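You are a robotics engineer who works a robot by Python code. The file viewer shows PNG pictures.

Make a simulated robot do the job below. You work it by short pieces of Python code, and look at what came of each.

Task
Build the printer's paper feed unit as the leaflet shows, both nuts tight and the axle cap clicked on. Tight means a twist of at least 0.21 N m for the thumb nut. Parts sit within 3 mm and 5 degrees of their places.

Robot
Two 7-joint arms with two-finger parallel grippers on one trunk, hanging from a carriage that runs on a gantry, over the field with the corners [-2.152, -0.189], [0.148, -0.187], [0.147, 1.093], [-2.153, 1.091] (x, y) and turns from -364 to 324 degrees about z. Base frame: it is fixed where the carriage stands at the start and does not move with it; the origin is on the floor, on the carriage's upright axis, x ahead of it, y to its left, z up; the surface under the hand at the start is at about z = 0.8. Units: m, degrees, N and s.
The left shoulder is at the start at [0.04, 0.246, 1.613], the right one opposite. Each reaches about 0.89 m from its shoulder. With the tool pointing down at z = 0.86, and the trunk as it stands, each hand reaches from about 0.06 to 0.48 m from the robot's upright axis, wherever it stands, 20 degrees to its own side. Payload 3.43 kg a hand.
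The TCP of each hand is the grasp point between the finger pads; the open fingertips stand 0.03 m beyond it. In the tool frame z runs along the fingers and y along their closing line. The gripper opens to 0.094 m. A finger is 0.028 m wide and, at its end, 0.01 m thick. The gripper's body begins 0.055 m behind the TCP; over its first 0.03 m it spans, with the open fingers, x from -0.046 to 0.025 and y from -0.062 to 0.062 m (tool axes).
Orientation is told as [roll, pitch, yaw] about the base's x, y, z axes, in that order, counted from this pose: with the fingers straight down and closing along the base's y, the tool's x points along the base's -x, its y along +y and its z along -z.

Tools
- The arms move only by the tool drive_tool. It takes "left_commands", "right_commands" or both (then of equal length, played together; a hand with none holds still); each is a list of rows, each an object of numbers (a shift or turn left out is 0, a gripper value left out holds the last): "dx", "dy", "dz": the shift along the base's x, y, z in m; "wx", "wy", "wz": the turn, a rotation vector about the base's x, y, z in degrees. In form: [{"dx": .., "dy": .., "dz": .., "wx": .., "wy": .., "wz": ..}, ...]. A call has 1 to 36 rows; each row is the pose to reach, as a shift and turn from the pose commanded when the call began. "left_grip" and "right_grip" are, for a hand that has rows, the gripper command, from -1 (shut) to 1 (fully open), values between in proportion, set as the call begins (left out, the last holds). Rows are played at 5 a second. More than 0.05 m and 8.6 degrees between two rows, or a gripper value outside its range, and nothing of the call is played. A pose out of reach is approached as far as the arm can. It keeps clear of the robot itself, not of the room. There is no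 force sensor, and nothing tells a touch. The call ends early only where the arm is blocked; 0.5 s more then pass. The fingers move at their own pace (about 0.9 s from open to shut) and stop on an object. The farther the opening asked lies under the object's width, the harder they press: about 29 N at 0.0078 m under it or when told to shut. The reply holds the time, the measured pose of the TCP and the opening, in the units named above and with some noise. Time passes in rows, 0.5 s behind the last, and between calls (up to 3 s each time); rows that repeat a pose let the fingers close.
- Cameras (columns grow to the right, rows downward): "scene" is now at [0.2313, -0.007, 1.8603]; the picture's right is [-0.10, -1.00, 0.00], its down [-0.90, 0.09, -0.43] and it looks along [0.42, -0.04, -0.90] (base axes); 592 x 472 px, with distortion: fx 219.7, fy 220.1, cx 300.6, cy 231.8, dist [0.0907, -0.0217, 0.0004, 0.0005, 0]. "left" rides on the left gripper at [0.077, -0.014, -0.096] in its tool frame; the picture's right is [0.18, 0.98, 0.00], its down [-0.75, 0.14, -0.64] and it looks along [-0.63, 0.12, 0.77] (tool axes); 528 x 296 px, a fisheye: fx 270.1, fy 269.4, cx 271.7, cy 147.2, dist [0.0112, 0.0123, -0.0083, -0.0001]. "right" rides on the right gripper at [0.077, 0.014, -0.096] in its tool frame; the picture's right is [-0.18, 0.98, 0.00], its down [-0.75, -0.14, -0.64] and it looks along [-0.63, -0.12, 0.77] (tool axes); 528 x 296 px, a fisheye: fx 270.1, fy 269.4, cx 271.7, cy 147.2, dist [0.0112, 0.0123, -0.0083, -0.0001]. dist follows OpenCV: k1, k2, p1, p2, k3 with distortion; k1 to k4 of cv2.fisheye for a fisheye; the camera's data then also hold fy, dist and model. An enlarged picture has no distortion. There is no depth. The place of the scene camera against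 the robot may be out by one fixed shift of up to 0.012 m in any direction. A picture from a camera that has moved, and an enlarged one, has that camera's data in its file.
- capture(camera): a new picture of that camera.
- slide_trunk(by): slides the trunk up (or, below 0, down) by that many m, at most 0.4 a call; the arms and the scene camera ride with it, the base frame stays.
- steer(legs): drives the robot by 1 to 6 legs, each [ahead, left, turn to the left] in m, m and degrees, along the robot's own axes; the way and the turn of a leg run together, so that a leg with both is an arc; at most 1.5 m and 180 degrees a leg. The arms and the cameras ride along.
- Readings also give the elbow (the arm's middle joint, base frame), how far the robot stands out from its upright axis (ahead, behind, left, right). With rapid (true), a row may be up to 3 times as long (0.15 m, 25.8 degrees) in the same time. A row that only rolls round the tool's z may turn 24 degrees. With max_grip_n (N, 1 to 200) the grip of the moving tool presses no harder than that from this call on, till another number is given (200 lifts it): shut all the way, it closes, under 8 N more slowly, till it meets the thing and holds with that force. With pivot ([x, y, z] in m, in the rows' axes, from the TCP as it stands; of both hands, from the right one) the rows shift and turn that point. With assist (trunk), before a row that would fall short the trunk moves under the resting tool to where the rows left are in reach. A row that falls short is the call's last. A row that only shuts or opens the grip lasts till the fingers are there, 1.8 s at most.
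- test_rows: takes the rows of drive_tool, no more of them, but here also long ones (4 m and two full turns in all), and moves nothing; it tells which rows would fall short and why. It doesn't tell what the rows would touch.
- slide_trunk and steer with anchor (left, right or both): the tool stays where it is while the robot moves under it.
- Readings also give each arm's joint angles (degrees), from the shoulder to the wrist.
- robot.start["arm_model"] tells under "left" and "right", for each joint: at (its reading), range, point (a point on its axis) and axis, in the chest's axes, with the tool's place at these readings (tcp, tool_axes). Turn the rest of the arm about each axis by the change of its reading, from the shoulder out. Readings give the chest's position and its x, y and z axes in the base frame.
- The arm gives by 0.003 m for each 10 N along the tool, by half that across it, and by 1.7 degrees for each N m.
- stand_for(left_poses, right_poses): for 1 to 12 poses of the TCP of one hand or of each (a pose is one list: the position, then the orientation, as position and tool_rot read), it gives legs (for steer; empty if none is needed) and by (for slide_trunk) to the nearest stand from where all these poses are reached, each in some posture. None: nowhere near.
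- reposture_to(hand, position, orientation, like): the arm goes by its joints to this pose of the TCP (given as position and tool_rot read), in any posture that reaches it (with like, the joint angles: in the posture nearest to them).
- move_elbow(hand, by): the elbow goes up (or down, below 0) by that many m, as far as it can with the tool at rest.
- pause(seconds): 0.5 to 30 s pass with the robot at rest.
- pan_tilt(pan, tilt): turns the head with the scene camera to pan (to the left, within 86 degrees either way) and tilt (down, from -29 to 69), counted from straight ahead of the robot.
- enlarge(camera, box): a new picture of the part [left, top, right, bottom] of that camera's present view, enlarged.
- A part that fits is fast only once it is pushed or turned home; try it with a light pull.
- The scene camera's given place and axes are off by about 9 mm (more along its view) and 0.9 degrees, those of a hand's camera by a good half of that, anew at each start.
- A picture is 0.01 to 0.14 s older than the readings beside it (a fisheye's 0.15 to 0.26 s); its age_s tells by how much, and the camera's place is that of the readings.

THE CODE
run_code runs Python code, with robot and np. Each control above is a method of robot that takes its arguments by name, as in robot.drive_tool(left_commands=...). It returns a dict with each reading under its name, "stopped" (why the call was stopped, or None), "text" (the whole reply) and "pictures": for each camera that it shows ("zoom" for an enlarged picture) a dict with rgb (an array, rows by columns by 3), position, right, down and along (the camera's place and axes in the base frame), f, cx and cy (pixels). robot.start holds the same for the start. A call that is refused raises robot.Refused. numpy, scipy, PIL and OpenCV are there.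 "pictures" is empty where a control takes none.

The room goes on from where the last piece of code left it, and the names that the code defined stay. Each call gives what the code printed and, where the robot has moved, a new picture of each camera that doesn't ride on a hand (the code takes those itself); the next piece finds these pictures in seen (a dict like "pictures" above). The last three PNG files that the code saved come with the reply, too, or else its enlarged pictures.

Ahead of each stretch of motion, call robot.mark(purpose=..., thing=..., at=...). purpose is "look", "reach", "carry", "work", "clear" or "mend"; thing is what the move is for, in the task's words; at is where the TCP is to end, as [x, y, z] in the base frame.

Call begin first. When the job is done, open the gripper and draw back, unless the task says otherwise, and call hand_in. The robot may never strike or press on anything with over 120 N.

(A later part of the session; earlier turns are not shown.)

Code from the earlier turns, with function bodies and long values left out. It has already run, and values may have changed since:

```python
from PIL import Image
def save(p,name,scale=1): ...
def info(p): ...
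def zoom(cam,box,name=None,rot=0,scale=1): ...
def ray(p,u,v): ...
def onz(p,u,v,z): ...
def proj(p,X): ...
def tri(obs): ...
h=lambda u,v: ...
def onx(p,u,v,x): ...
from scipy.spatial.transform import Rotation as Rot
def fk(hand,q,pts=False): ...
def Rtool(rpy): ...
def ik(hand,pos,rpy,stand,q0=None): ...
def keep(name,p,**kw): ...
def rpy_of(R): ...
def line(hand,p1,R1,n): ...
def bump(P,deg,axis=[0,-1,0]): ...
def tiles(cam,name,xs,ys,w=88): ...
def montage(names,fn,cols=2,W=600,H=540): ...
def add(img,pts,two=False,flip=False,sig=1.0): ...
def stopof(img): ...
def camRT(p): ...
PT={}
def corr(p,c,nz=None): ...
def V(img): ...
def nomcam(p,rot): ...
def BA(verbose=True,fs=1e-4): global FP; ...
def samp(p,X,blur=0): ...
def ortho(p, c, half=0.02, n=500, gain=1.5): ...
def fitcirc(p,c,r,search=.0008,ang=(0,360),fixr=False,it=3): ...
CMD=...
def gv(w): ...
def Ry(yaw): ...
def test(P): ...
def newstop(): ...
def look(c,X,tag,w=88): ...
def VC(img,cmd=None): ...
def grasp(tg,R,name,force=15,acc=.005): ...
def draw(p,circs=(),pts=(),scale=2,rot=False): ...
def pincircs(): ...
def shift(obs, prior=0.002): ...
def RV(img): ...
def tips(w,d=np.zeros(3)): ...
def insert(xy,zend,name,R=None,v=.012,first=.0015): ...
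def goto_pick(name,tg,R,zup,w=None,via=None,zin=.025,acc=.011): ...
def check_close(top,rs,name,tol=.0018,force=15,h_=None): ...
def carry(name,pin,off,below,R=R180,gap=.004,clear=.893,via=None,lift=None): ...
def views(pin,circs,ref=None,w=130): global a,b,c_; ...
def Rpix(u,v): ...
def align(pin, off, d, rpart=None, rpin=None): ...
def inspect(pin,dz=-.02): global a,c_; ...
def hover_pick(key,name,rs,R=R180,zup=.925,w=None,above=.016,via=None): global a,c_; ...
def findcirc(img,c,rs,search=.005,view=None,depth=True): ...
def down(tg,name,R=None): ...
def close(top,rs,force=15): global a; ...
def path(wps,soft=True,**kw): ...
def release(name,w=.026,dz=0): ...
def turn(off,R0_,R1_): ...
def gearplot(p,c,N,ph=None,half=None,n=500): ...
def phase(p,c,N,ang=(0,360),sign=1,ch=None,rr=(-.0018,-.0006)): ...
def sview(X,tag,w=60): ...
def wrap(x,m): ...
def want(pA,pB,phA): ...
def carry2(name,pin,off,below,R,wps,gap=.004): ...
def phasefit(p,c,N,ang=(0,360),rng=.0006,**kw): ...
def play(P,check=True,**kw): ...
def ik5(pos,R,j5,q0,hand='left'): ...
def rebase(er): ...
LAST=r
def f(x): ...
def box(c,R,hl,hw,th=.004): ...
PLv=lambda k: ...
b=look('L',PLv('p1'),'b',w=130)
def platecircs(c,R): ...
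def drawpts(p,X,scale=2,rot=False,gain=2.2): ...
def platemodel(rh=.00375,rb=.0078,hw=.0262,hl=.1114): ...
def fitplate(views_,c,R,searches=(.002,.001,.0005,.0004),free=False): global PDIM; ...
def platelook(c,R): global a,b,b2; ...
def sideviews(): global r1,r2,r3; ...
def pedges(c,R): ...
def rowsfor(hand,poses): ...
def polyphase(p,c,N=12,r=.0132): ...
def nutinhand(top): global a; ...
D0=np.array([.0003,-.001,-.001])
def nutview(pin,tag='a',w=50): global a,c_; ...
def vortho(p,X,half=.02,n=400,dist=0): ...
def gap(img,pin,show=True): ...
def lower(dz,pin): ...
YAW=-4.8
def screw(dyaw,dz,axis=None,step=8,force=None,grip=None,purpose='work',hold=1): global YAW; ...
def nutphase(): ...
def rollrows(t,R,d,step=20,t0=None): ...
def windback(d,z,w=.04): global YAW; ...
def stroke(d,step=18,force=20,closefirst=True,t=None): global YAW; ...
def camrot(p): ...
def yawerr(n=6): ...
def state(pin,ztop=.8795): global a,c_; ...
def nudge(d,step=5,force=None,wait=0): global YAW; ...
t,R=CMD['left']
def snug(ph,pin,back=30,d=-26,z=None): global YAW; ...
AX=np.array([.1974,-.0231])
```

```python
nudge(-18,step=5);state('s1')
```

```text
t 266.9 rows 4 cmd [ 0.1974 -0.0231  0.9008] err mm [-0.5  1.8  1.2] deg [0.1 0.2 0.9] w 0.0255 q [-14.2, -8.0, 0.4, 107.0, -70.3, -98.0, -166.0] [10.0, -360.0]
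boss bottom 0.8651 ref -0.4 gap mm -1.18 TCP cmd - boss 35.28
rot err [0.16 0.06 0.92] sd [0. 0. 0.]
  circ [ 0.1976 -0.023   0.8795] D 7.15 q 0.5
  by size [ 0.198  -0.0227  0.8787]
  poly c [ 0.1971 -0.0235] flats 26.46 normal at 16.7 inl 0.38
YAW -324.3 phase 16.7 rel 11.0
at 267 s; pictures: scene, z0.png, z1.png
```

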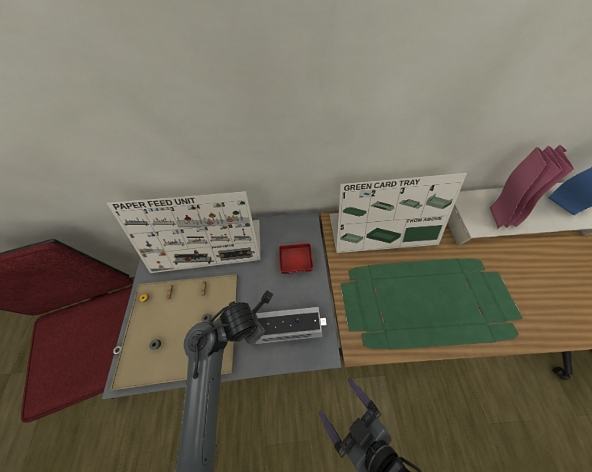

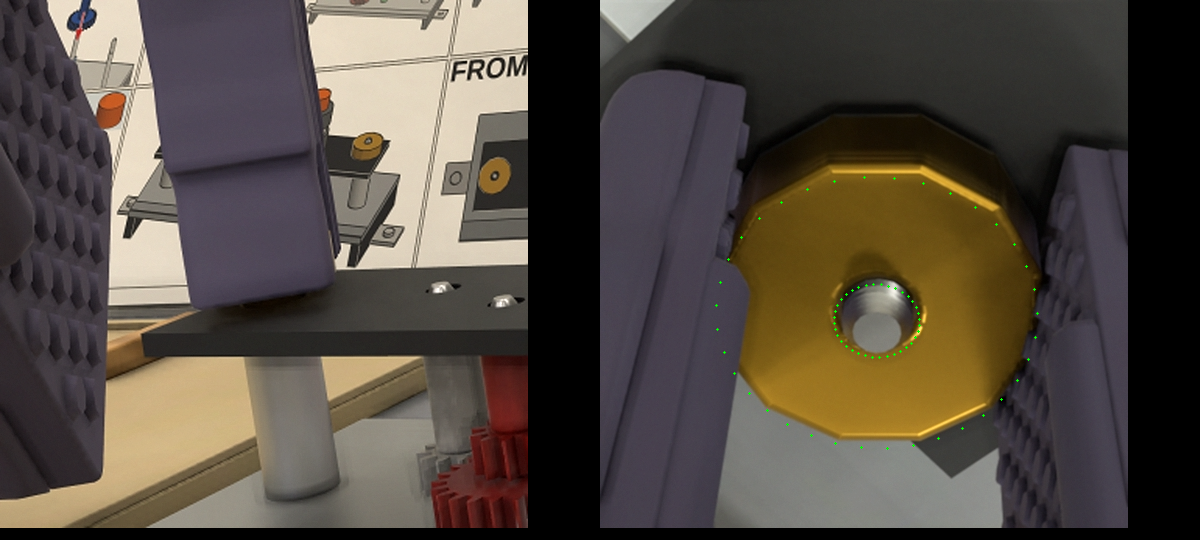

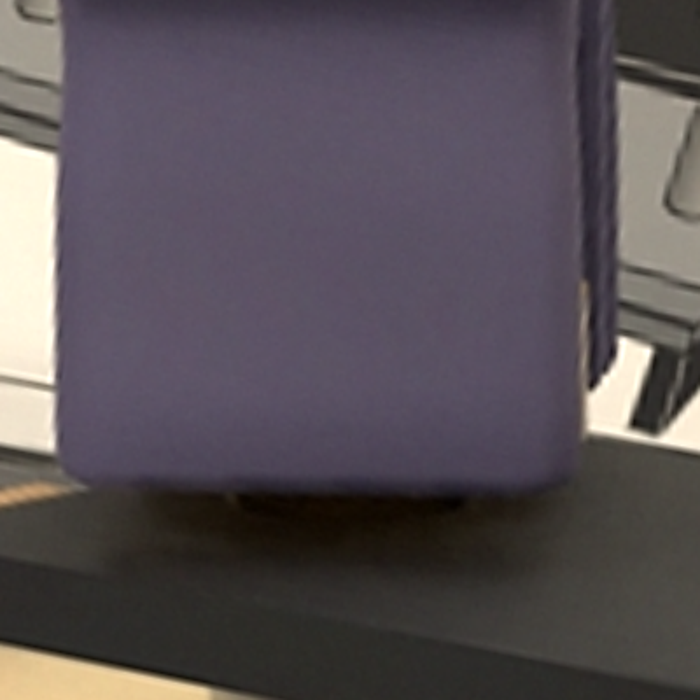

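```python
t,R=CMD['left'];print(YAW,np.degrees(Rot.from_matrix(R@Ry(YAW).T).as_rotvec()))
def seg(p0,y0,p1,y1,n): return [(np.array(p0)+(np.array(p1)-np.array(p0))*f,Ry(y0+(y1-y0)*f)) for f in np.arange(1,n+1)/n]
N2=PT['nut2']+[0,0,.021];S2=np.r_[PT['s2'][:2],.901]
import re
def short(P):
    s=test(P);return 'ok' if 'every row' in s else s[27:150]
for yp in (-200.6,-170.6,-140.6,-110.6,-80.6):
    A=[(t+[0,0,.028],R)]+seg(t+[0,0,.028],YAW,N2+[0,0,.06],yp,10)+[(N2,Ry(yp))]
    print(yp,'pick',short(A))
    for ye in (10,40,70,100):
        B=A+[(N2+[0,0,.07],Ry(yp))]+seg(N2+[0,0,.07],yp,[.2,-.06,.965],yp+(ye-yp)*.66,8)+seg([.2,-.06,.965],yp+(ye-yp)*.66,S2+[0,0,.06],ye,5)+[(S2,Ry(ye))]
        print('   ',ye,short(B))
```

```text
-324.3 [0. 0. 0.]
-200.6 pick  row 1, 2, 3 (row 1: the arm would meet the robot's body; short by 0.017 m and 0.0 degrees; another posture of the arm reac
    10  row 1, 2, 3, 19, 20, 21, 22, 23, 24, 25, 26, 27 (row 1: the arm would meet the robot's body; short by 0.017 m and 0.0 degr
    40  row 1, 2, 3, 19, 20, 21, 22, 23, 24, 25, 26, 27 (row 1: the arm would meet the robot's body; short by 0.017 m and 0.0 degr
    70  row 1, 2, 3, 18, 19, 20, 21, 22, 23, 24, 25, 26, 27 (row 1: the arm would meet the robot's body; short by 0.017 m and 0.0 
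Traceback (most recent call last):
  File "code123", line 12, in <module>
    print('   ',ye,short(B))
                   ~~~~~^^^
  File "code123", line 6, in short
    s=test(P);return 'ok' if 'every row' in s else s[27:150]
  File "code25", line 36, in test
    def test(P): return robot.test_rows(left_commands=rowsfor('left',P))['text']
                        ~~~~~~~~~~~~~~~^^^^^^^^^^^^^^^^^^^^^^^^^^^^^^^^^
Refused: 403.85919999999993 is not a number from -400 to 400
at 267 s; pictures: scene
```

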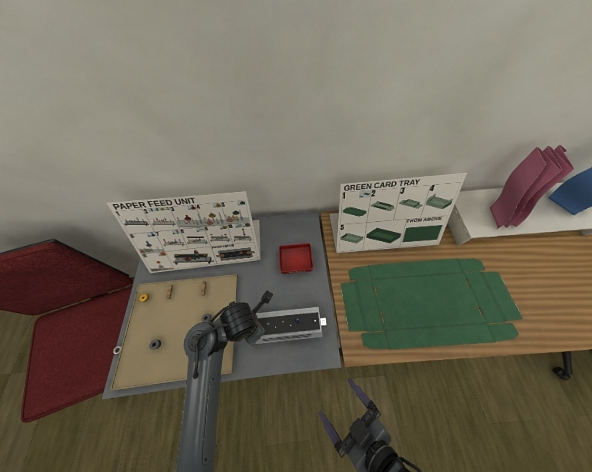

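```python
def short(P):
    try: s=test(P)
    except robot.Refused as e: return 'ref'
    return 'ok' if 'every row' in s else s[27:170]
for yp in (-200.6,-170.6,-140.6,-110.6,-80.6):
    A=seg(t,YAW,t+[0,0,.004],YAW+24,2)+seg(t+[0,0,.004],YAW+24,t+[0,0,.028],YAW+56,2)+seg(t+[0,0,.028],YAW+56,N2+[0,0,.06],yp,8)+[(N2,Ry(yp))]
    print(yp,'pick',short(A))
    for ye in (-200,-140,-80,-20,10,40,70):
        B=A+[(N2+[0,0,.07],Ry(yp))]+seg(N2+[0,0,.07],yp,[.2,-.08,.965],yp+(ye-yp)*.66,8)+seg([.2,-.08,.965],yp+(ye-yp)*.66,S2+[0,0,.06],ye,5)+[(S2,Ry(ye))]
        print('   ',ye,short(B))
```

```text
-200.6 pick ok
    -200 ok
    -140  row 24, 25, 26, 27, 28 (row 24: the arm would meet the robot's body; short by 0.009 m and 1.0 degrees; another posture of the arm reaches the 
    -80  row 22, 23, 24, 25, 26, 27, 28 (row 22: the arm would meet the robot's body; short by 0.044 m and 8.0 degrees; another posture of the arm reac
    -20  row 20, 21, 22, 23, 24, 25, 26, 27, 28 (row 20: the arm would meet the robot's body; short by 0.007 m and 2.0 degrees; another posture of the 
    10  row 20, 21, 22, 23, 24, 25, 26, 27, 28 (row 20: the arm would meet the robot's body; short by 0.032 m and 11.0 degrees; another posture of the
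    40  row 20, 21, 22, 23, 24, 25, 26, 27, 28 (row 20: the arm would meet the robot's body; short by 0.052 m and 20.0 degrees; another posture of the
    70  row 19, 20, 21, 22, 23, 24, 25, 26, 27, 28 (row 19: the arm would meet the robot's body; short by 0.02 m and 8.0 degrees; another posture of t
-170.6 pick ok
    -200 ok
    -140  row 24, 25, 26, 27, 28 (row 24: the arm would meet the robot's body; short by 0.038 m and 2.0 degrees; another posture of the arm reaches the 
    -80  row 21, 22, 23, 24, 25, 26, 27, 28 (row 21: the arm would meet the robot's body; short by 0.026 m and 4.0 degrees; another posture of the arm 
    -20  row 20, 21, 22, 23, 24, 25, 26, 27, 28 (row 20: the arm would meet the robot's body; short by 0.04 m and 9.0 degrees; another posture of the a
    10  row 19, 20, 21, 22, 23, 24, 25, 26, 27, 28 (row 19: the arm would meet the robot's body; short by 0.012 m and 3.0 degrees; another posture of 
    40  row 19, 20, 21, 22, 23, 24, 25, 26, 27, 28 (row 19: the arm would meet the robot's body; short by 0.033 m and 11.0 degrees; another posture of
    70  row 19, 20, 21, 22, 23, 24, 25, 26, 27, 28 (row 19: the arm would meet the robot's body; short by 0.05 m and 19.0 degrees; another posture of 
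-140.6 pick ok
    -200 ok
    -140  row 23, 24, 25, 26, 27, 28 (row 23: the arm would meet the robot's body; short by 0.04 m and 0.0 degrees; another posture of the arm reaches t
    -80  row 20, 21, 22, 23, 24, 25, 26, 27, 28 (row 20: the arm would meet the robot's body; short by 0.015 m and 1.0 degrees; another posture of the 
    -20  row 19, 20, 21, 22, 23, 24, 25, 26, 27, 28 (row 19: the arm would meet the robot's body; short by 0.025 m and 5.0 degrees; another posture of 
    10  row 19, 20, 21, 22, 23, 24, 25, 26, 27, 28 (row 19: the arm would meet the robot's body; short by 0.052 m and 12.0 degrees; another posture of
    40  row 18, 19, 20, 21, 22, 23, 24, 25, 26, 27, 28 (row 18: the arm would meet the robot's body; short by 0.017 m and 5.0 degrees; another posture
    70  row 18, 19, 20, 21, 22, 23, 24, 25, 26, 27, 28 (row 18: the arm would meet the robot's body; short by 0.03 m and 10.0 degrees; another posture
-110.6 pick ok
    -200 ok
    -140  row 22, 23, 24, 25, 26, 27, 28 (row 22: the arm would meet the robot's body; short by 0.052 m and 2.0 degrees; another posture of the arm reac
    -80  row 19, 20, 21, 22, 23, 24, 25, 26, 27, 28 (row 19: the arm would meet the robot's body; short by 0.016 m and 1.0 degrees; another posture of 
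    -20  row 18, 19, 20, 21, 22, 23, 24, 25, 26, 27, 28 (row 18: the arm would meet the robot's body; short by 0.021 m and 3.0 degrees; another posture
    10 ok
    40 ok
    70 ok
-80.6 pick ok
    -200 ok
    -140  row 20, 21, 22, 23, 24, 25, 26, 27, 28 (row 20: the arm would meet the robot's body; short by 0.035 m and 3.0 degrees; another posture of the 
    -80  row 19 (row 19: the arm would meet the robot's body; short by 0.051 m and 0.0 degrees; another posture of the arm reaches the last pose; with 
    -20 ok
    10 ok
    40 ok
    70 ok
at 267 s; pictures: scene
```

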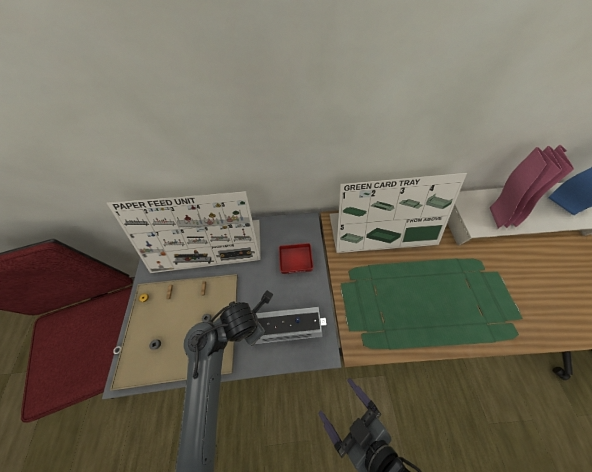

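```python
yp=-80.6
A=seg(t,YAW,t+[0,0,.028],YAW+56,2)+seg(t+[0,0,.028],YAW+56,N2+[0,0,.06],yp,3)+[(N2,Ry(yp))]
for ye in (70,40):
    B=A+[(N2+[0,0,.07],Ry(yp))]+seg(N2+[0,0,.07],yp,[.2,-.08,.965],yp+(ye-yp)*.66,3)+seg([.2,-.08,.965],yp+(ye-yp)*.66,S2+[0,0,.06],ye,2)+[(S2,Ry(ye))]
    C=B+seg(S2,ye,S2,ye-320,16);print(len(B));print(test(C)[:400] )
ST=(0.0582,0.2783,-89.5,1.4322)
q0=np.array(LAST['left_joint angles'])
for P_,nm in ((np.r_[PT['s1'][:2],.901],'s1'),(S2,'s2')):
    for j5 in (-60,-30,0,30,60):
        q,el,e=ik5(P_,Ry(-130),j5,[-15,5,-20,110,j5,-95,0]);print(nm,j5,q.round(0),el.round(2),round(e,2))
```

```text
13
every row is in reach
13
every row is in reach
s1 -60 [-15.  -5.  -4. 108. -60. -96.  22.] [0.28 0.3  1.1 ] 0.0
s1 -30 [-18.   2. -13. 111. -30. -94.   2.] [0.31 0.31 1.1 ] 0.0
s1 0 [-17.   7. -22. 112.  -0. -93. -18.] [0.33 0.31 1.1 ] 0.0
s1 30 [-14.  11. -32. 111.  30. -94. -37.] [0.35 0.3  1.1 ] 0.0
s1 60 [ -7.  14. -42. 108.  60. -96. -57.] [0.37 0.26 1.1 ] 0.0
s2 -60 [  2.  -8. -35.  87. -60. -96.  55.] [0.24 0.2  1.1 ] 0.0
s2 -30 [  0.  -3. -42.  92. -30. -95.  31.] [0.26 0.22 1.1 ] 0.0
s2 0 [  1.  -1. -50.  93.  -0. -94.   9.] [0.28 0.21 1.09] 0.0
s2 30 [  3.  -1. -57.  92.  30. -95. -13.] [0.27 0.2  1.1 ] 0.0
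s2 60 [  7.  -3. -64.  87.  60. -96. -37.] [0.26 0.18 1.1 ] 0.0
at 267 s; pictures: scene
```

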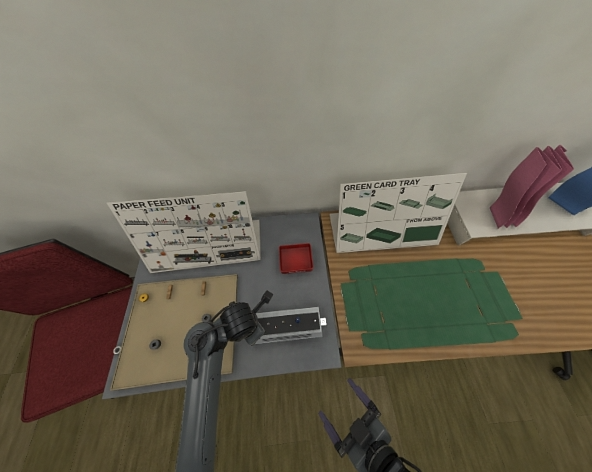

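```python
t,R=CMD['left'];yp=-80.6;H=np.r_[PT['nut2'][:2],PT['nut2'][2]+.046]
wps=[(t+[0,0,.008],Ry(YAW+28)),(t+[0,0,.034],Ry(YAW+62)),([.40,-.10,.935],Ry(YAW+150)),(H+[0,0,.03],Ry(yp-8)),(H,Ry(yp))]
P=path(wps,v=.04,wmax=8.4,acc=.014,rad=.02);print(len(P),short(P))
if short(P)=='ok' and len(P)<=35:
    release('thumb nut',.04)
    robot.mark(purpose='reach',thing='thumb nut',at=H.tolist());play(P,hold=1,force=20);YAW=yp
    s=newstop();a=look('L',PT['nut2'],'a');c_=look('R',PT['s1']-[0,0,.006],'a',w=50)
    c=findcirc(a,PT['nut2'],[.0036]);c2,ph=polyphase(VC(a),c,r=.013);print((c-PT['nut2'])*1000,(c2-PT['nut2'])*1000)
    montage([draw(VC(a),[(c,.0036),(c2,.0134)],scale=1),draw(RV(c_),rot=True,scale=1)],'z0.png')
```

```text
33 ok
t 274.7 rows 34 cmd [ 0.6052 -0.1677  0.8658] err mm [1.2 1.  1.4] deg [ 0.1 -0.3 -0. ] w 0.0395 q [18.5, 10.8, 32.9, 62.4, 15.4, -83.5, -40.8] [300.0, -340.0]
  circ [ 0.604  -0.1672  0.8198] D 6.6 q 0.99
  by size [ 0.6058 -0.1732  0.8076]
  poly c [ 0.604  -0.1672] flats 26.62 normal at 9.7 inl 0.75
[-1.1951  0.5759  0.    ] [-1.2062  0.5783  0.    ]
at 275 s; pictures: scene, z0.png
```

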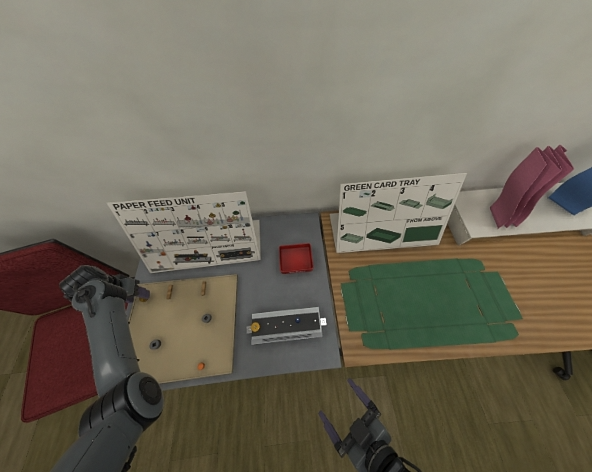

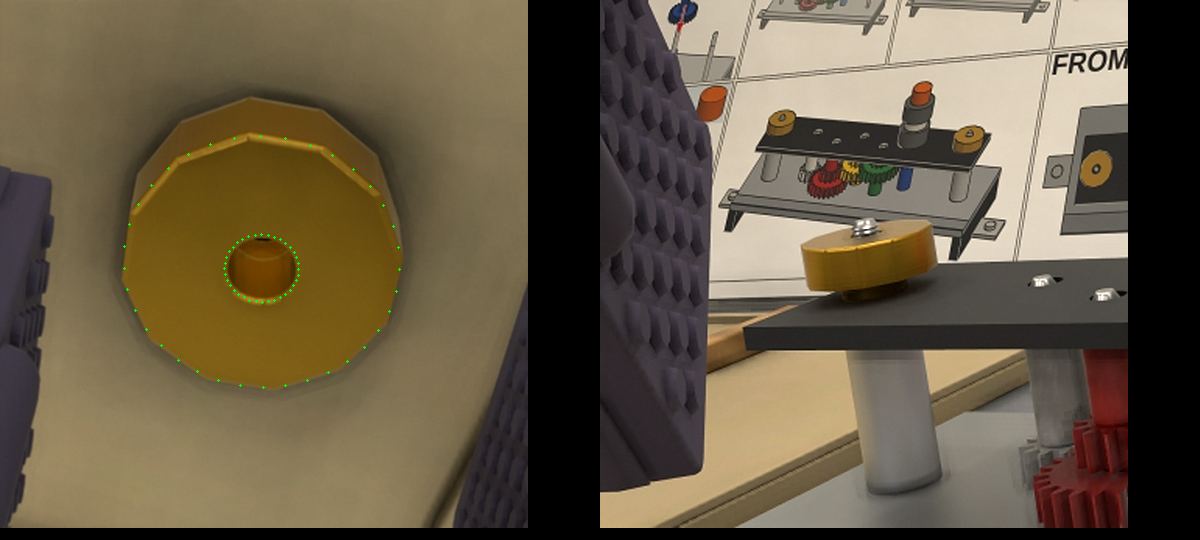

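```python
down([.6041,-.1679,.8406],'thumb nut',R=Ry(-80.3));YAW=-80.3
off=check_close(.8188,[.0033],'thumb nut',force=20)
off=nutinhand(.8188);print(off)
```

```text
t 276.3 rows 8 cmd [ 0.6041 -0.1679  0.8406] err mm [0.6 2.2 1.5] deg [ 0.2 -0.2  0.1] w 0.0395 q [19.9, 10.9, 34.0, 56.7, 14.4, -78.8, -40.3] [300.0, -330.0]
  circ [ 0.6054 -0.1691  0.8188] D 6.73 q 0.88
  by size [ 0.605  -0.1678  0.8209]
before [  1.3   -1.24 -21.8 ]
t 277.7 rows 1 cmd [ 0.6041 -0.1679  0.8406] err mm [0.6 2.3 1.5] deg [ 0.2 -0.2  0.1] w 0.0259 q [19.8, 10.9, 34.0, 56.7, 14.4, -78.8, -40.3] [300.0, -330.0]
  circ [ 0.6044 -0.1692  0.8188] D 6.72 q 1.0
  by size [ 0.604  -0.168   0.8207]
held [  0.26  -1.32 -21.8 ]
  circ [ 0.6044 -0.1692  0.8188] D 6.72 q 0.9
  by size [ 0.6059 -0.1741  0.811 ]
  poly c [ 0.6045 -0.1696] flats 26.74 normal at 8.2 inl 0.38
held [  0.27  -1.33 -21.8 ] [  0.41  -1.67 -21.8 ]
[ 0.0004 -0.0017 -0.0218]
at 278 s; pictures: scene, z0.png
```

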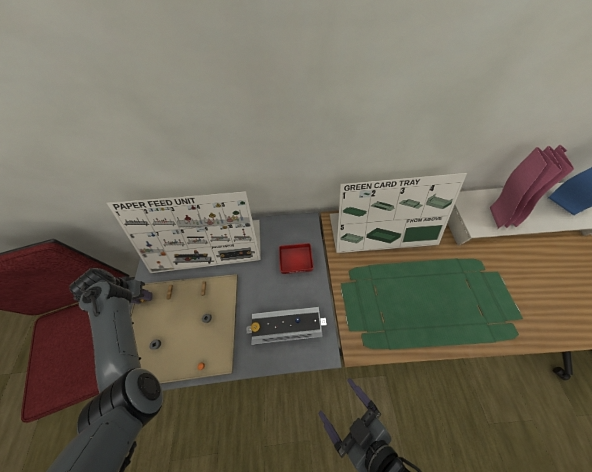

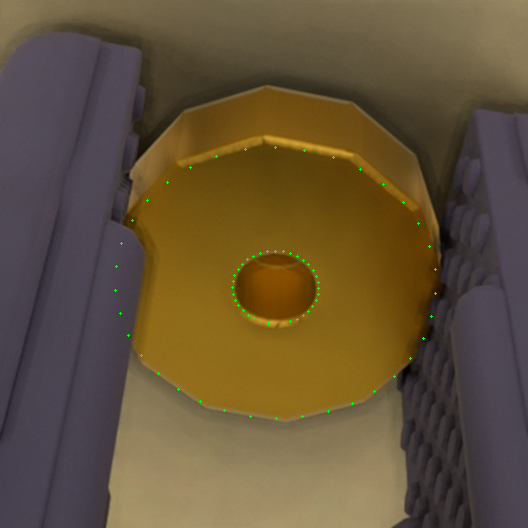

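```python
t,R=CMD['left'];NOFF=R.T@np.array([.0003,-.0013,-.0216]);print(NOFF)
ye=9.7;off=Ry(ye)@NOFF
wps=[(t+[0,0,.06],R),([.2,-.085,.962],Ry(-15)),([.02,-.035,.962],Ry(ye))]
X=PT['s2']+D0;tg=np.array([X[0]-off[0],X[1]-off[1],X[2]+.0345+.004])
P=path(wps+[(tg+[0,0,.014],Ry(ye)),(tg,Ry(ye))],acc=.009,rad=.025);print(len(P),short(P),tg)
for p,_ in P: print(p.round(3),end=' ')
if short(P)=='ok' and len(P)<=35:
    robot.mark(purpose='carry',thing='thumb nut',at=tg.tolist());play(P,hold=1);YAW=ye
    views('s2',[(off,.0134),(off,.0034),(off-[0,0,.013],.0065)],ref=PT['p5']-[.01,0,.03])
```

```text
[-0.0013  0.0001  0.0216]
24 ok [ 0.     -0.0239  0.9203]
[ 0.604 -0.168  0.845] [ 0.604 -0.168  0.857] [ 0.604 -0.168  0.878] [ 0.591 -0.165  0.902] [ 0.556 -0.158  0.908] [ 0.519 -0.15   0.914] [ 0.482 -0.143  0.919] [ 0.445 -0.135  0.925] [ 0.408 -0.128  0.93 ] [ 0.37  -0.12   0.936] [ 0.333 -0.112  0.942] [ 0.296 -0.105  0.947] [ 0.259 -0.097  0.953] [ 0.222 -0.09   0.959] [ 0.185 -0.081  0.962] [ 0.148 -0.071  0.962] [ 0.111 -0.06   0.962] [ 0.074 -0.05   0.962] [ 0.039 -0.04   0.962] [ 0.014 -0.031  0.952] [ 0.003 -0.025  0.936] [ 0.    -0.024  0.924] [ 0.    -0.024  0.921] [ 0.    -0.024  0.92 ] t 282.8 rows 25 cmd [ 0.     -0.0239  0.9203] err mm [0.5 1.7 0.4] deg [ 0.3  0.2 -0.1] w 0.0259 q [10.3, -1.3, -67.4, 90.1, 61.0, -100.6, 105.6] [270.0, -80.0]
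at 283 s; pictures: scene, z0.png, z1.png, z2.png
```

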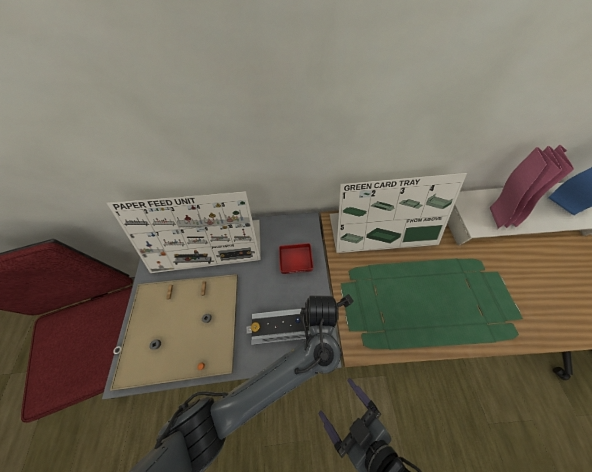

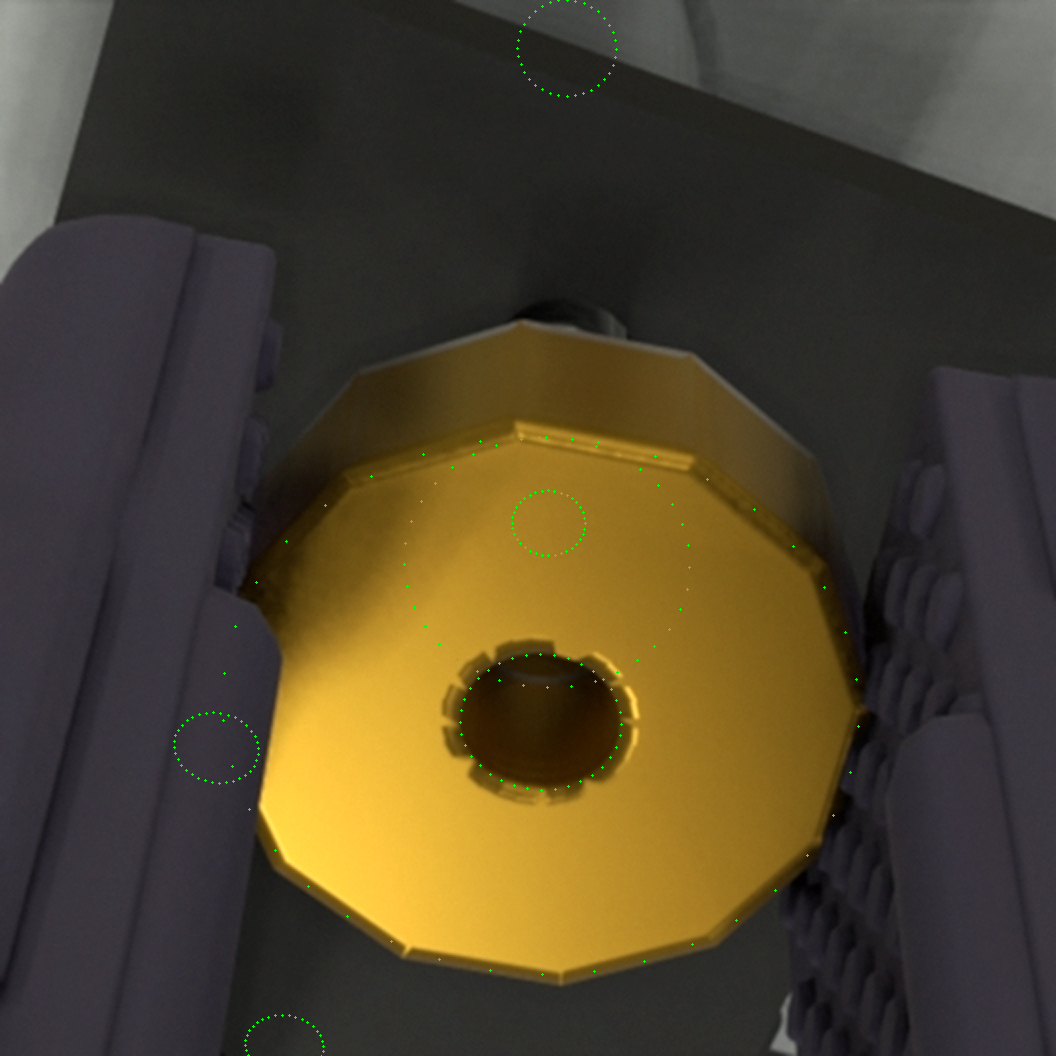

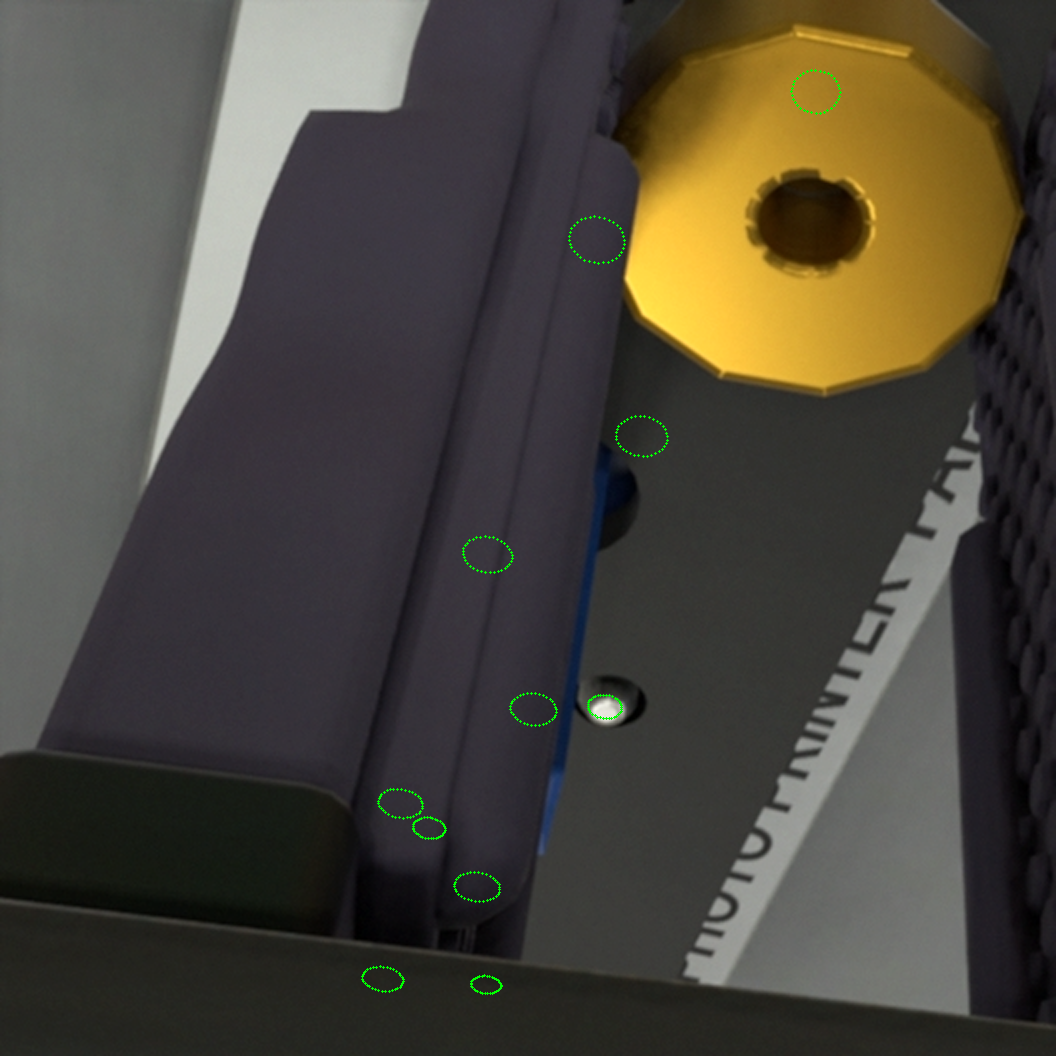

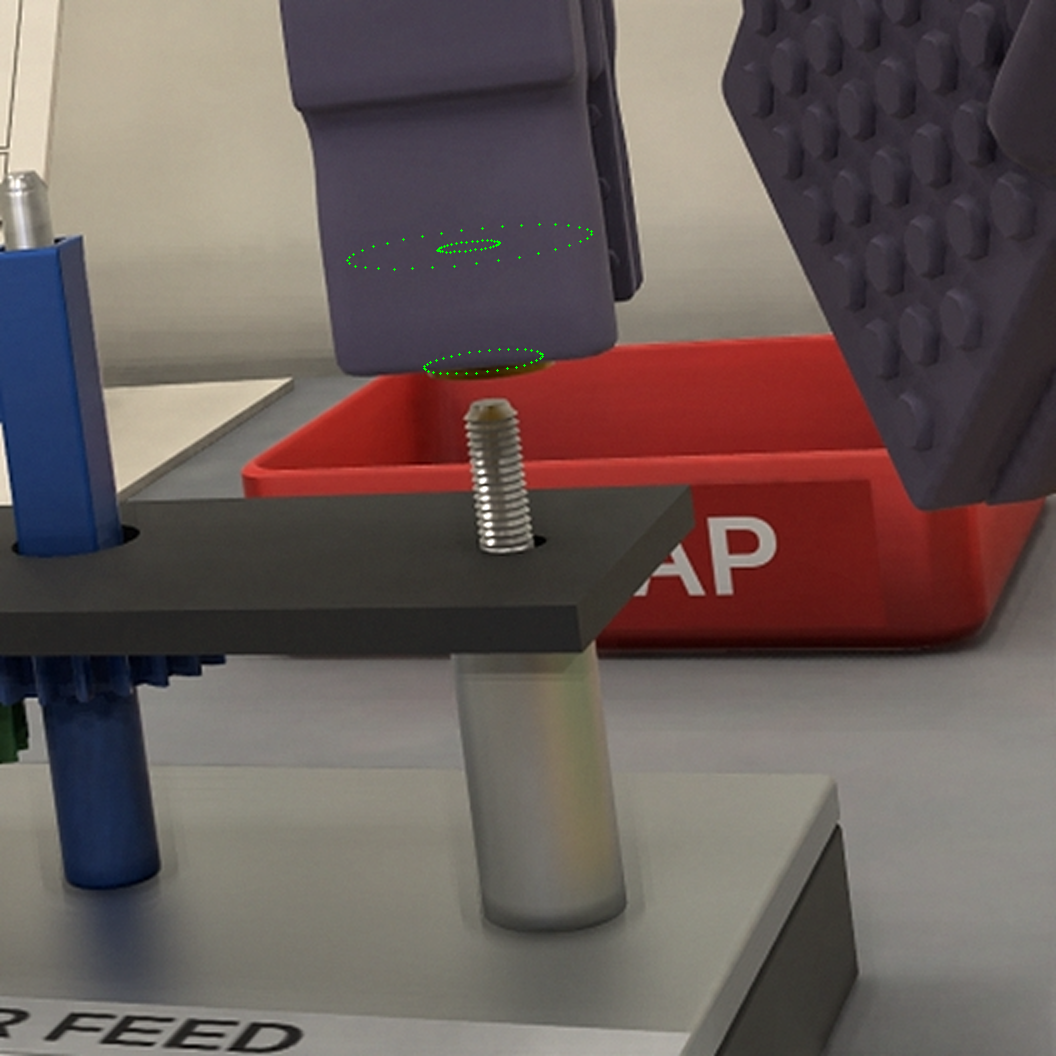

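```python
c2_=look('R',PT['s2']+[0,0,.002],'b',w=36)
I,g=vortho(RV(c2_),PT['s2']+[0,0,.002],.012,960);I=np.clip(I*2.0,0,255).astype(np.uint8).copy()
for k in range(-12,13,2): I[:12,int(np.clip(480+k*40,0,959))]=[0,255,0]
I[::6,480]=[0,255,0];Image.fromarray(I).save('z0.png')
d=shift([(VC(b),'p4',605,710)]);print(d)
```

```text
shift mm [-0.04 -0.95 -0.23] res [0. 0.]
[-0.     -0.001  -0.0002]
at 283 s; pictures: z0.png
```

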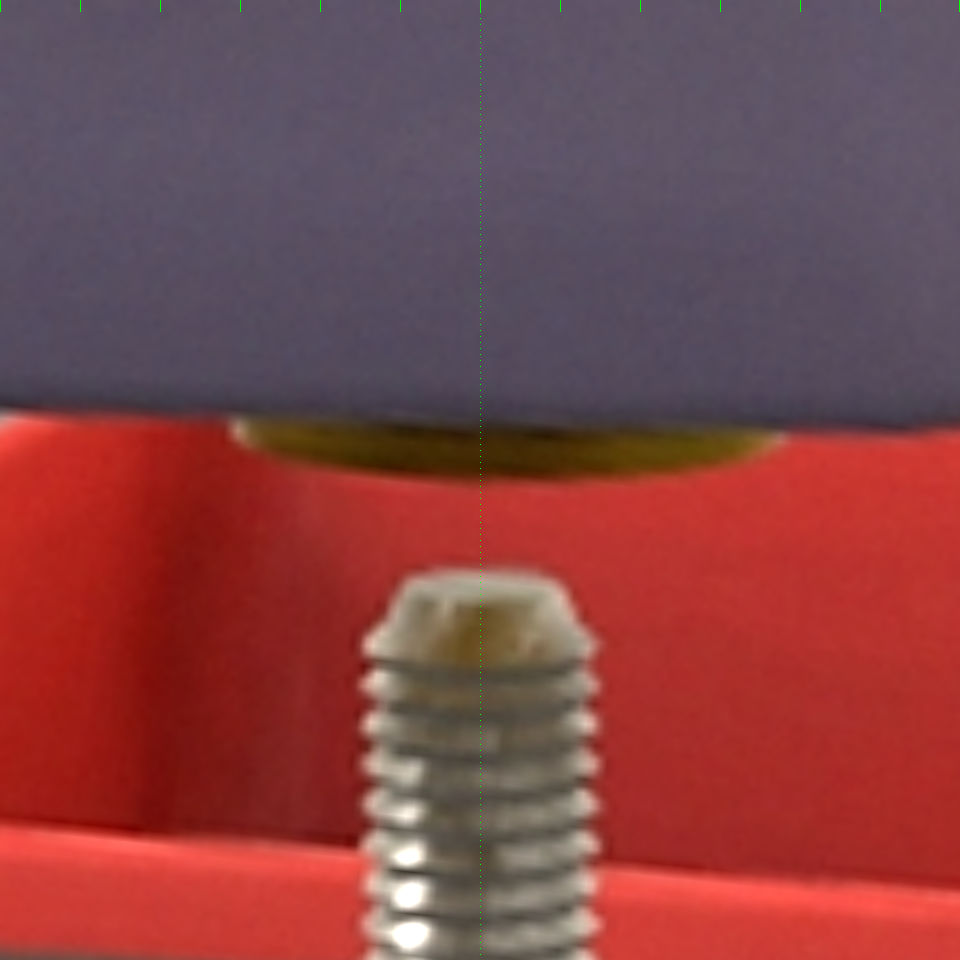

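```python
t,R=CMD['left'];p=RV(c2_);n=PT['s2']-p['position'];n[2]=0;n/=np.linalg.norm(n);u=np.array([-n[1],n[0],0]);print(u)
xy=t[:2]+[.00073/u[0],0];print(xy)
insert(xy,.9036,'thumb nut',v=.004)
AX=xy+(R@NOFF)[:2];print(AX)
nutview('s2');I,g=gap(c_,'s2');Image.fromarray(I).resize((700,700)).save('z1.png');nutphase()
```

```text
[0.9534 0.3018 0.    ]
[ 0.0008 -0.0239]
t 284.4 rows 7 cmd [ 0.0008 -0.0239  0.9036] err mm [-0.3  2.3  2.2] deg [ 0.4  0.3 -0.1] w 0.0257 q [7.7, -2.8, -64.4, 87.8, 60.4, -97.0, 103.3] [280.0, -80.0]
[ 0.0021 -0.0236]
boss bottom 0.8699 ref -1.5 gap mm 4.73 TCP cmd - boss 32.17
  poly c [ 0.0021 -0.0238] flats 25.74 normal at 4.8 inl 0.53
  nut in hand mm [-1.33 -0.09 21.6 ] slip deg -4.9
at 284 s; pictures: scene, z0.png, z1.png
```

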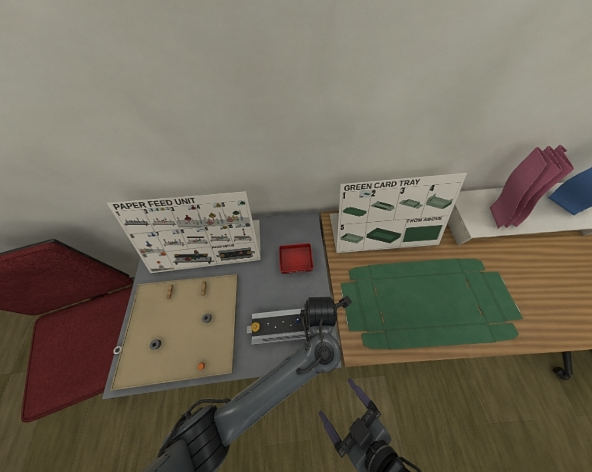

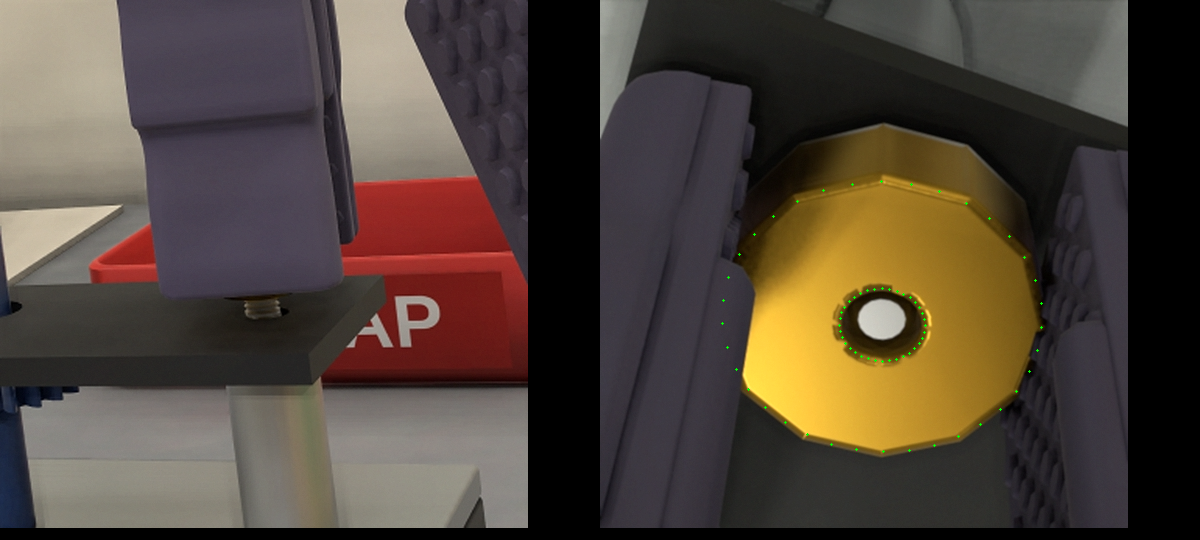

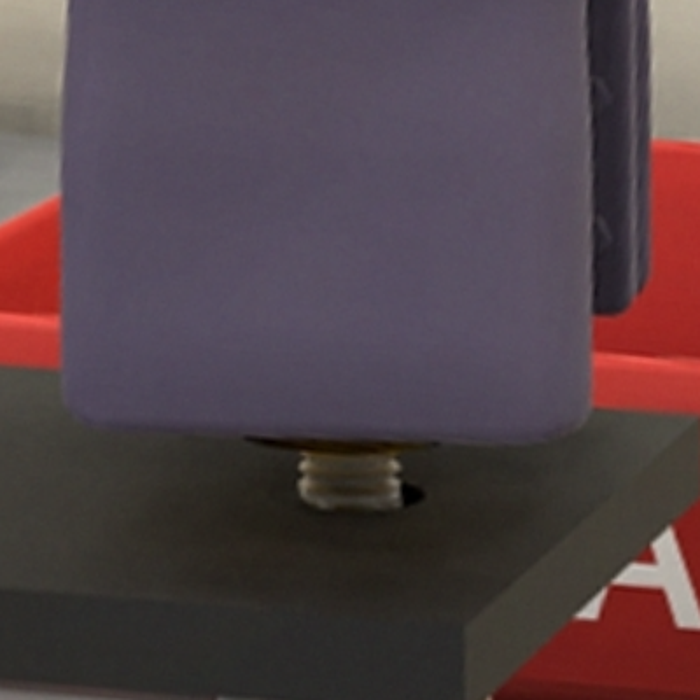

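```python
r=screw(-270,.0007,AX,step=8,hold=0)
nutview('s2');I,g=gap(c_,'s2');Image.fromarray(I).resize((700,700)).save('z1.png');c,ph=nutphase();print(YAW)
t,R=CMD['left']
for d in (-20,-40,-60,-90,300,320,340,360):
    print(d,short(rollrows(t,R,d)))
```

```text
t 291.6 rows 34 cmd [ 0.0024 -0.0249  0.9029] err mm [0.1 1.5 3.1] deg [0.1 0.  0.3] w 0.0252 q [1.4, -8.4, -33.9, 87.4, -61.4, -96.9, -75.1] [20.0, -350.0]
boss bottom 0.8688 ref -1.8 gap mm 3.93 TCP cmd - boss 32.27
  poly c [ 0.0023 -0.0238] flats 26.52 normal at 4.1 inl 0.43
  nut in hand mm [-1.05 -0.03 21.6 ] slip deg -5.6
-260.3
-20 ok
-40 ok
-60 ok
-90 ok
300 ok
320 ok
340 ok
360 ok
at 292 s; pictures: scene, z0.png, z1.png
```

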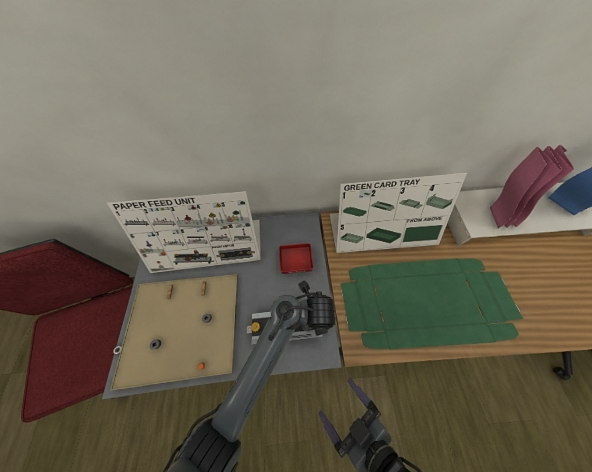

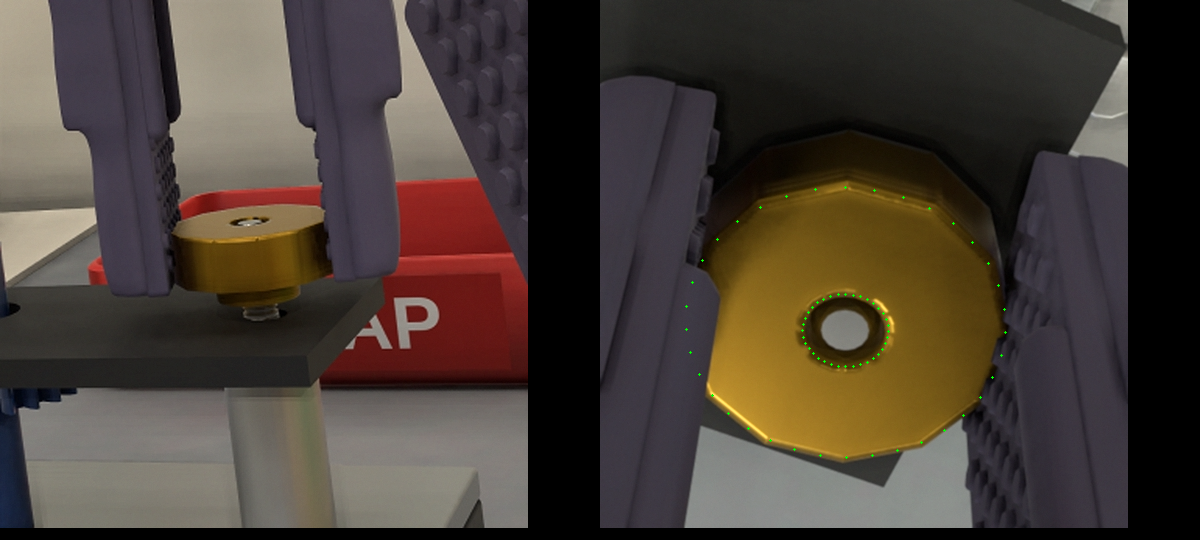

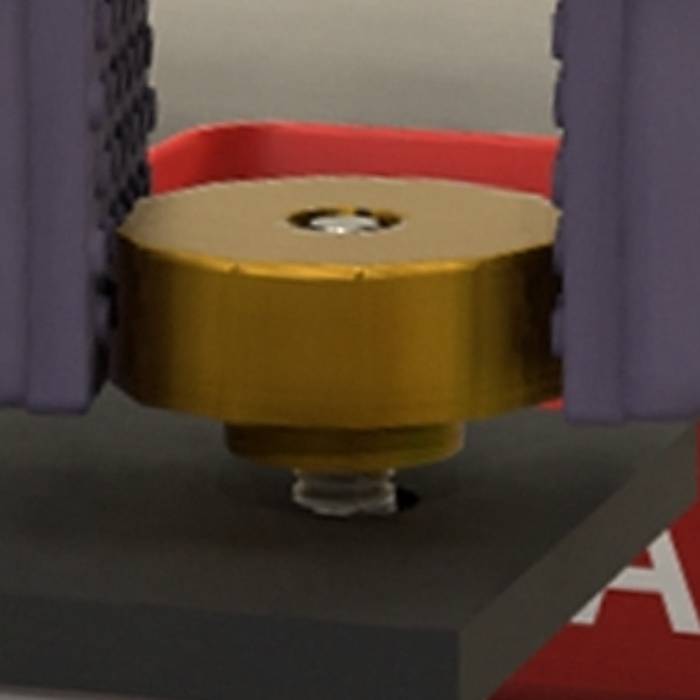

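```python
r=screw(-80,.0002,AX,step=8,hold=0)
nutview('s2');c,ph=nutphase();print(YAW,ph)
AX=np.array([.0022,-.0237]);b=(ph-YAW)%30+360
if b>398: b-=30
print(b)
windback(b,.9018)
nutview('s2');I0,g=gap(c_,'s2')
cc=findcirc(a,np.r_[AX,.8810],[.0036],.003);c,ph0=polyphase(VC(a),cc,r=.0131);print(YAW,wrap(ph0-YAW,30))
t,R=CMD['left']
for d in (-360,-380,-398):print(d,short(rollrows(t,R,d)))
```

```text
t 294.0 rows 10 cmd [ 0.0009 -0.0241  0.9027] err mm [-0.1  2.6  1.1] deg [ 0.1  0.1 -0.2] w 0.0252 q [2.3, -10.3, -31.7, 85.0, -71.8, -97.8, -146.9] [0.0, -360.0]
  poly c [ 0.0022 -0.0235] flats 25.85 normal at 13.8 inl 0.37
  nut in hand mm [-1.44  0.1  21.6 ] slip deg -5.9
-340.3 13.84046584694277
384.1404658469428
t 299.8 rows 22 cmd [ 0.0022 -0.0237  0.9018] err mm [0.  2.5 2. ] deg [-0.3  0.3  0.1] w 0.0393 q [8.6, -3.8, -66.0, 85.6, 69.9, -96.8, 129.6] [300.0, -50.0]
boss bottom nan ref -1.75 gap mm nan TCP cmd - boss nan
  circ [ 0.0026 -0.0233  0.881 ] D 7.22 q 0.49
  by size [ 0.0025 -0.0235  0.8814]
  poly c [ 0.0026 -0.0238] flats 26.86 normal at 14.7 inl 0.46
43.84046584694278 0.9029773924679283
-360 ok
-380 ok
-398 ok
at 300 s; pictures: scene, z0.png
```

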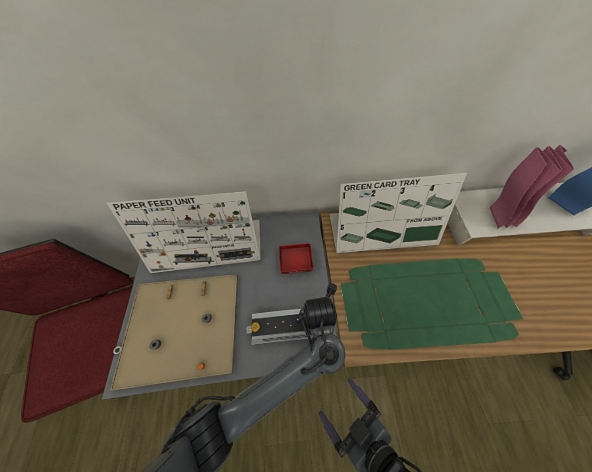

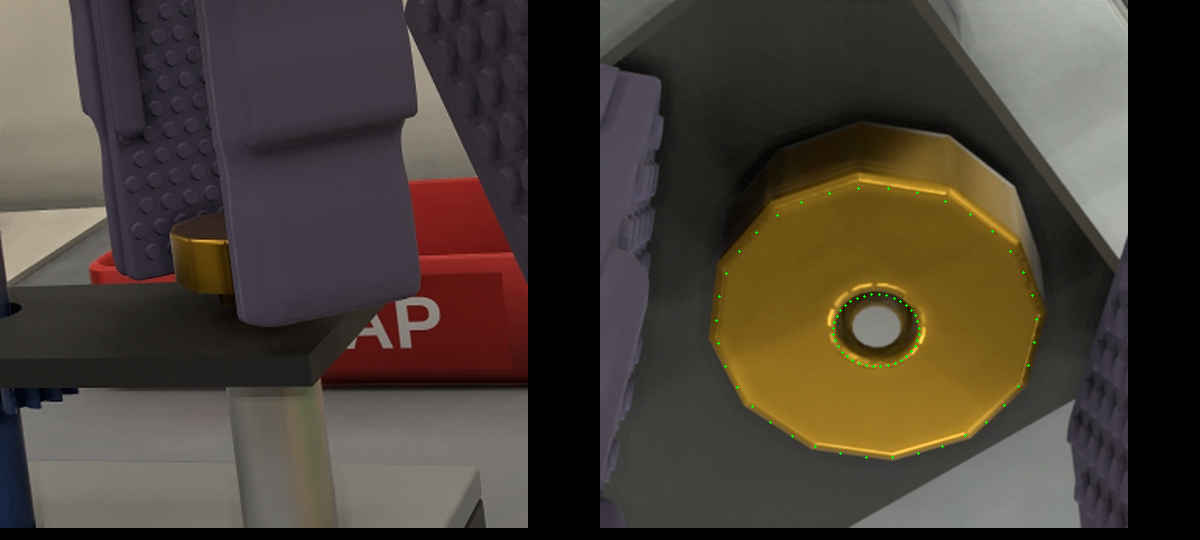

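```python
AX=np.array([.0023,-.0237])
def fullstroke(d,z,zt):
    stroke(d,t=np.r_[AX,z])
    nutview('s2');cc=findcirc(a,np.r_[AX,zt],[.0036],.003);c,ph=polyphase(VC(a),cc,r=.0131);print(YAW,'rel',wrap(ph-YAW,30));yawerr(1);return ph
ph=fullstroke(-385,.9012,.8802)
b=(ph-YAW)%30+360
if b>398: b-=30
print(b);windback(b,.9012)
nutview('s2');I0,g=gap(c_,'s2');cc=findcirc(a,np.r_[AX,.8800],[.0036],.003);c,ph0=polyphase(VC(a),cc,r=.0131);print(YAW,wrap(ph0-YAW,30))
d=max(-395,-342-YAW);print(d)
ph=fullstroke(d,.9006,.8795)
```

```text
t 300.9 rows 1 cmd [ 0.0022 -0.0237  0.9018] err mm [0.1 2.2 1.9] deg [-0.3  0.3  0.1] w 0.0272 q [8.6, -3.9, -66.0, 85.6, 69.9, -96.7, 129.6] [300.0, -50.0]
t 306.5 rows 24 cmd [ 0.0023 -0.0237  0.9012] err mm [0.2 2.3 1.3] deg [ 0.1 -0.1  0.2] w 0.0272 q [2.6, -9.6, -32.4, 84.8, -71.0, -97.0, -147.6] [0.0, -360.0]
  circ [ 0.0034 -0.0231  0.8802] D 7.32 q 0.4
  by size [ 0.0023 -0.0236  0.8821]
  poly c [ 0.0031 -0.0232] flats 26.17 normal at 18.7 inl 0.41
-341.1595341530572 rel -0.10254090695946161
rot err [ 0.15 -0.14  0.08] sd [0. 0. 0.]
389.89745909304054
t 313.0 rows 22 cmd [ 0.0023 -0.0237  0.9012] err mm [-0.1  3.2  1.7] deg [ 0.1  0.2 -0.2] w 0.0393 q [8.9, -4.4, -66.1, 84.7, 72.3, -96.8, 132.0] [310.0, -50.0]
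boss bottom nan ref -1.75 gap mm nan TCP cmd - boss nan
  circ [ 0.0025 -0.0232  0.88  ] D 7.37 q 0.4
  by size [ 0.0016 -0.0246  0.8825]
  poly c [ 0.0028 -0.0234] flats 26.81 normal at 18.7 inl 0.49
48.737924939983316 -0.02182008581080197
-390.7379249399833
t 314.9 rows 1 cmd [ 0.0023 -0.0237  0.9012] err mm [-0.2  3.1  1.7] deg [-0.   0.3  0.1] w 0.0263 q [8.9, -4.4, -66.1, 84.7, 72.3, -96.8, 132.0] [310.0, -50.0]
t 320.0 rows 24 cmd [ 0.0023 -0.0237  0.9006] err mm [-1.7  1.8  0.9] deg [-0.   0.1  0.1] w 0.0253 q [3.2, -9.7, -32.5, 84.1, -72.7, -96.7, -146.5] [0.0, -360.0]
  circ [ 0.0034 -0.0232  0.8795] D 7.55 q 0.54
  by size [ 0.0005 -0.0247  0.8846]
  poly c [ 0.0037 -0.023 ] flats 26.1 normal at 24.5 inl 0.41
-342.0 rel 6.547702156791104
rot err [ 0.02 -0.03  0.23] sd [0. 0. 0.]
at 320 s; pictures: scene, z0.png
```

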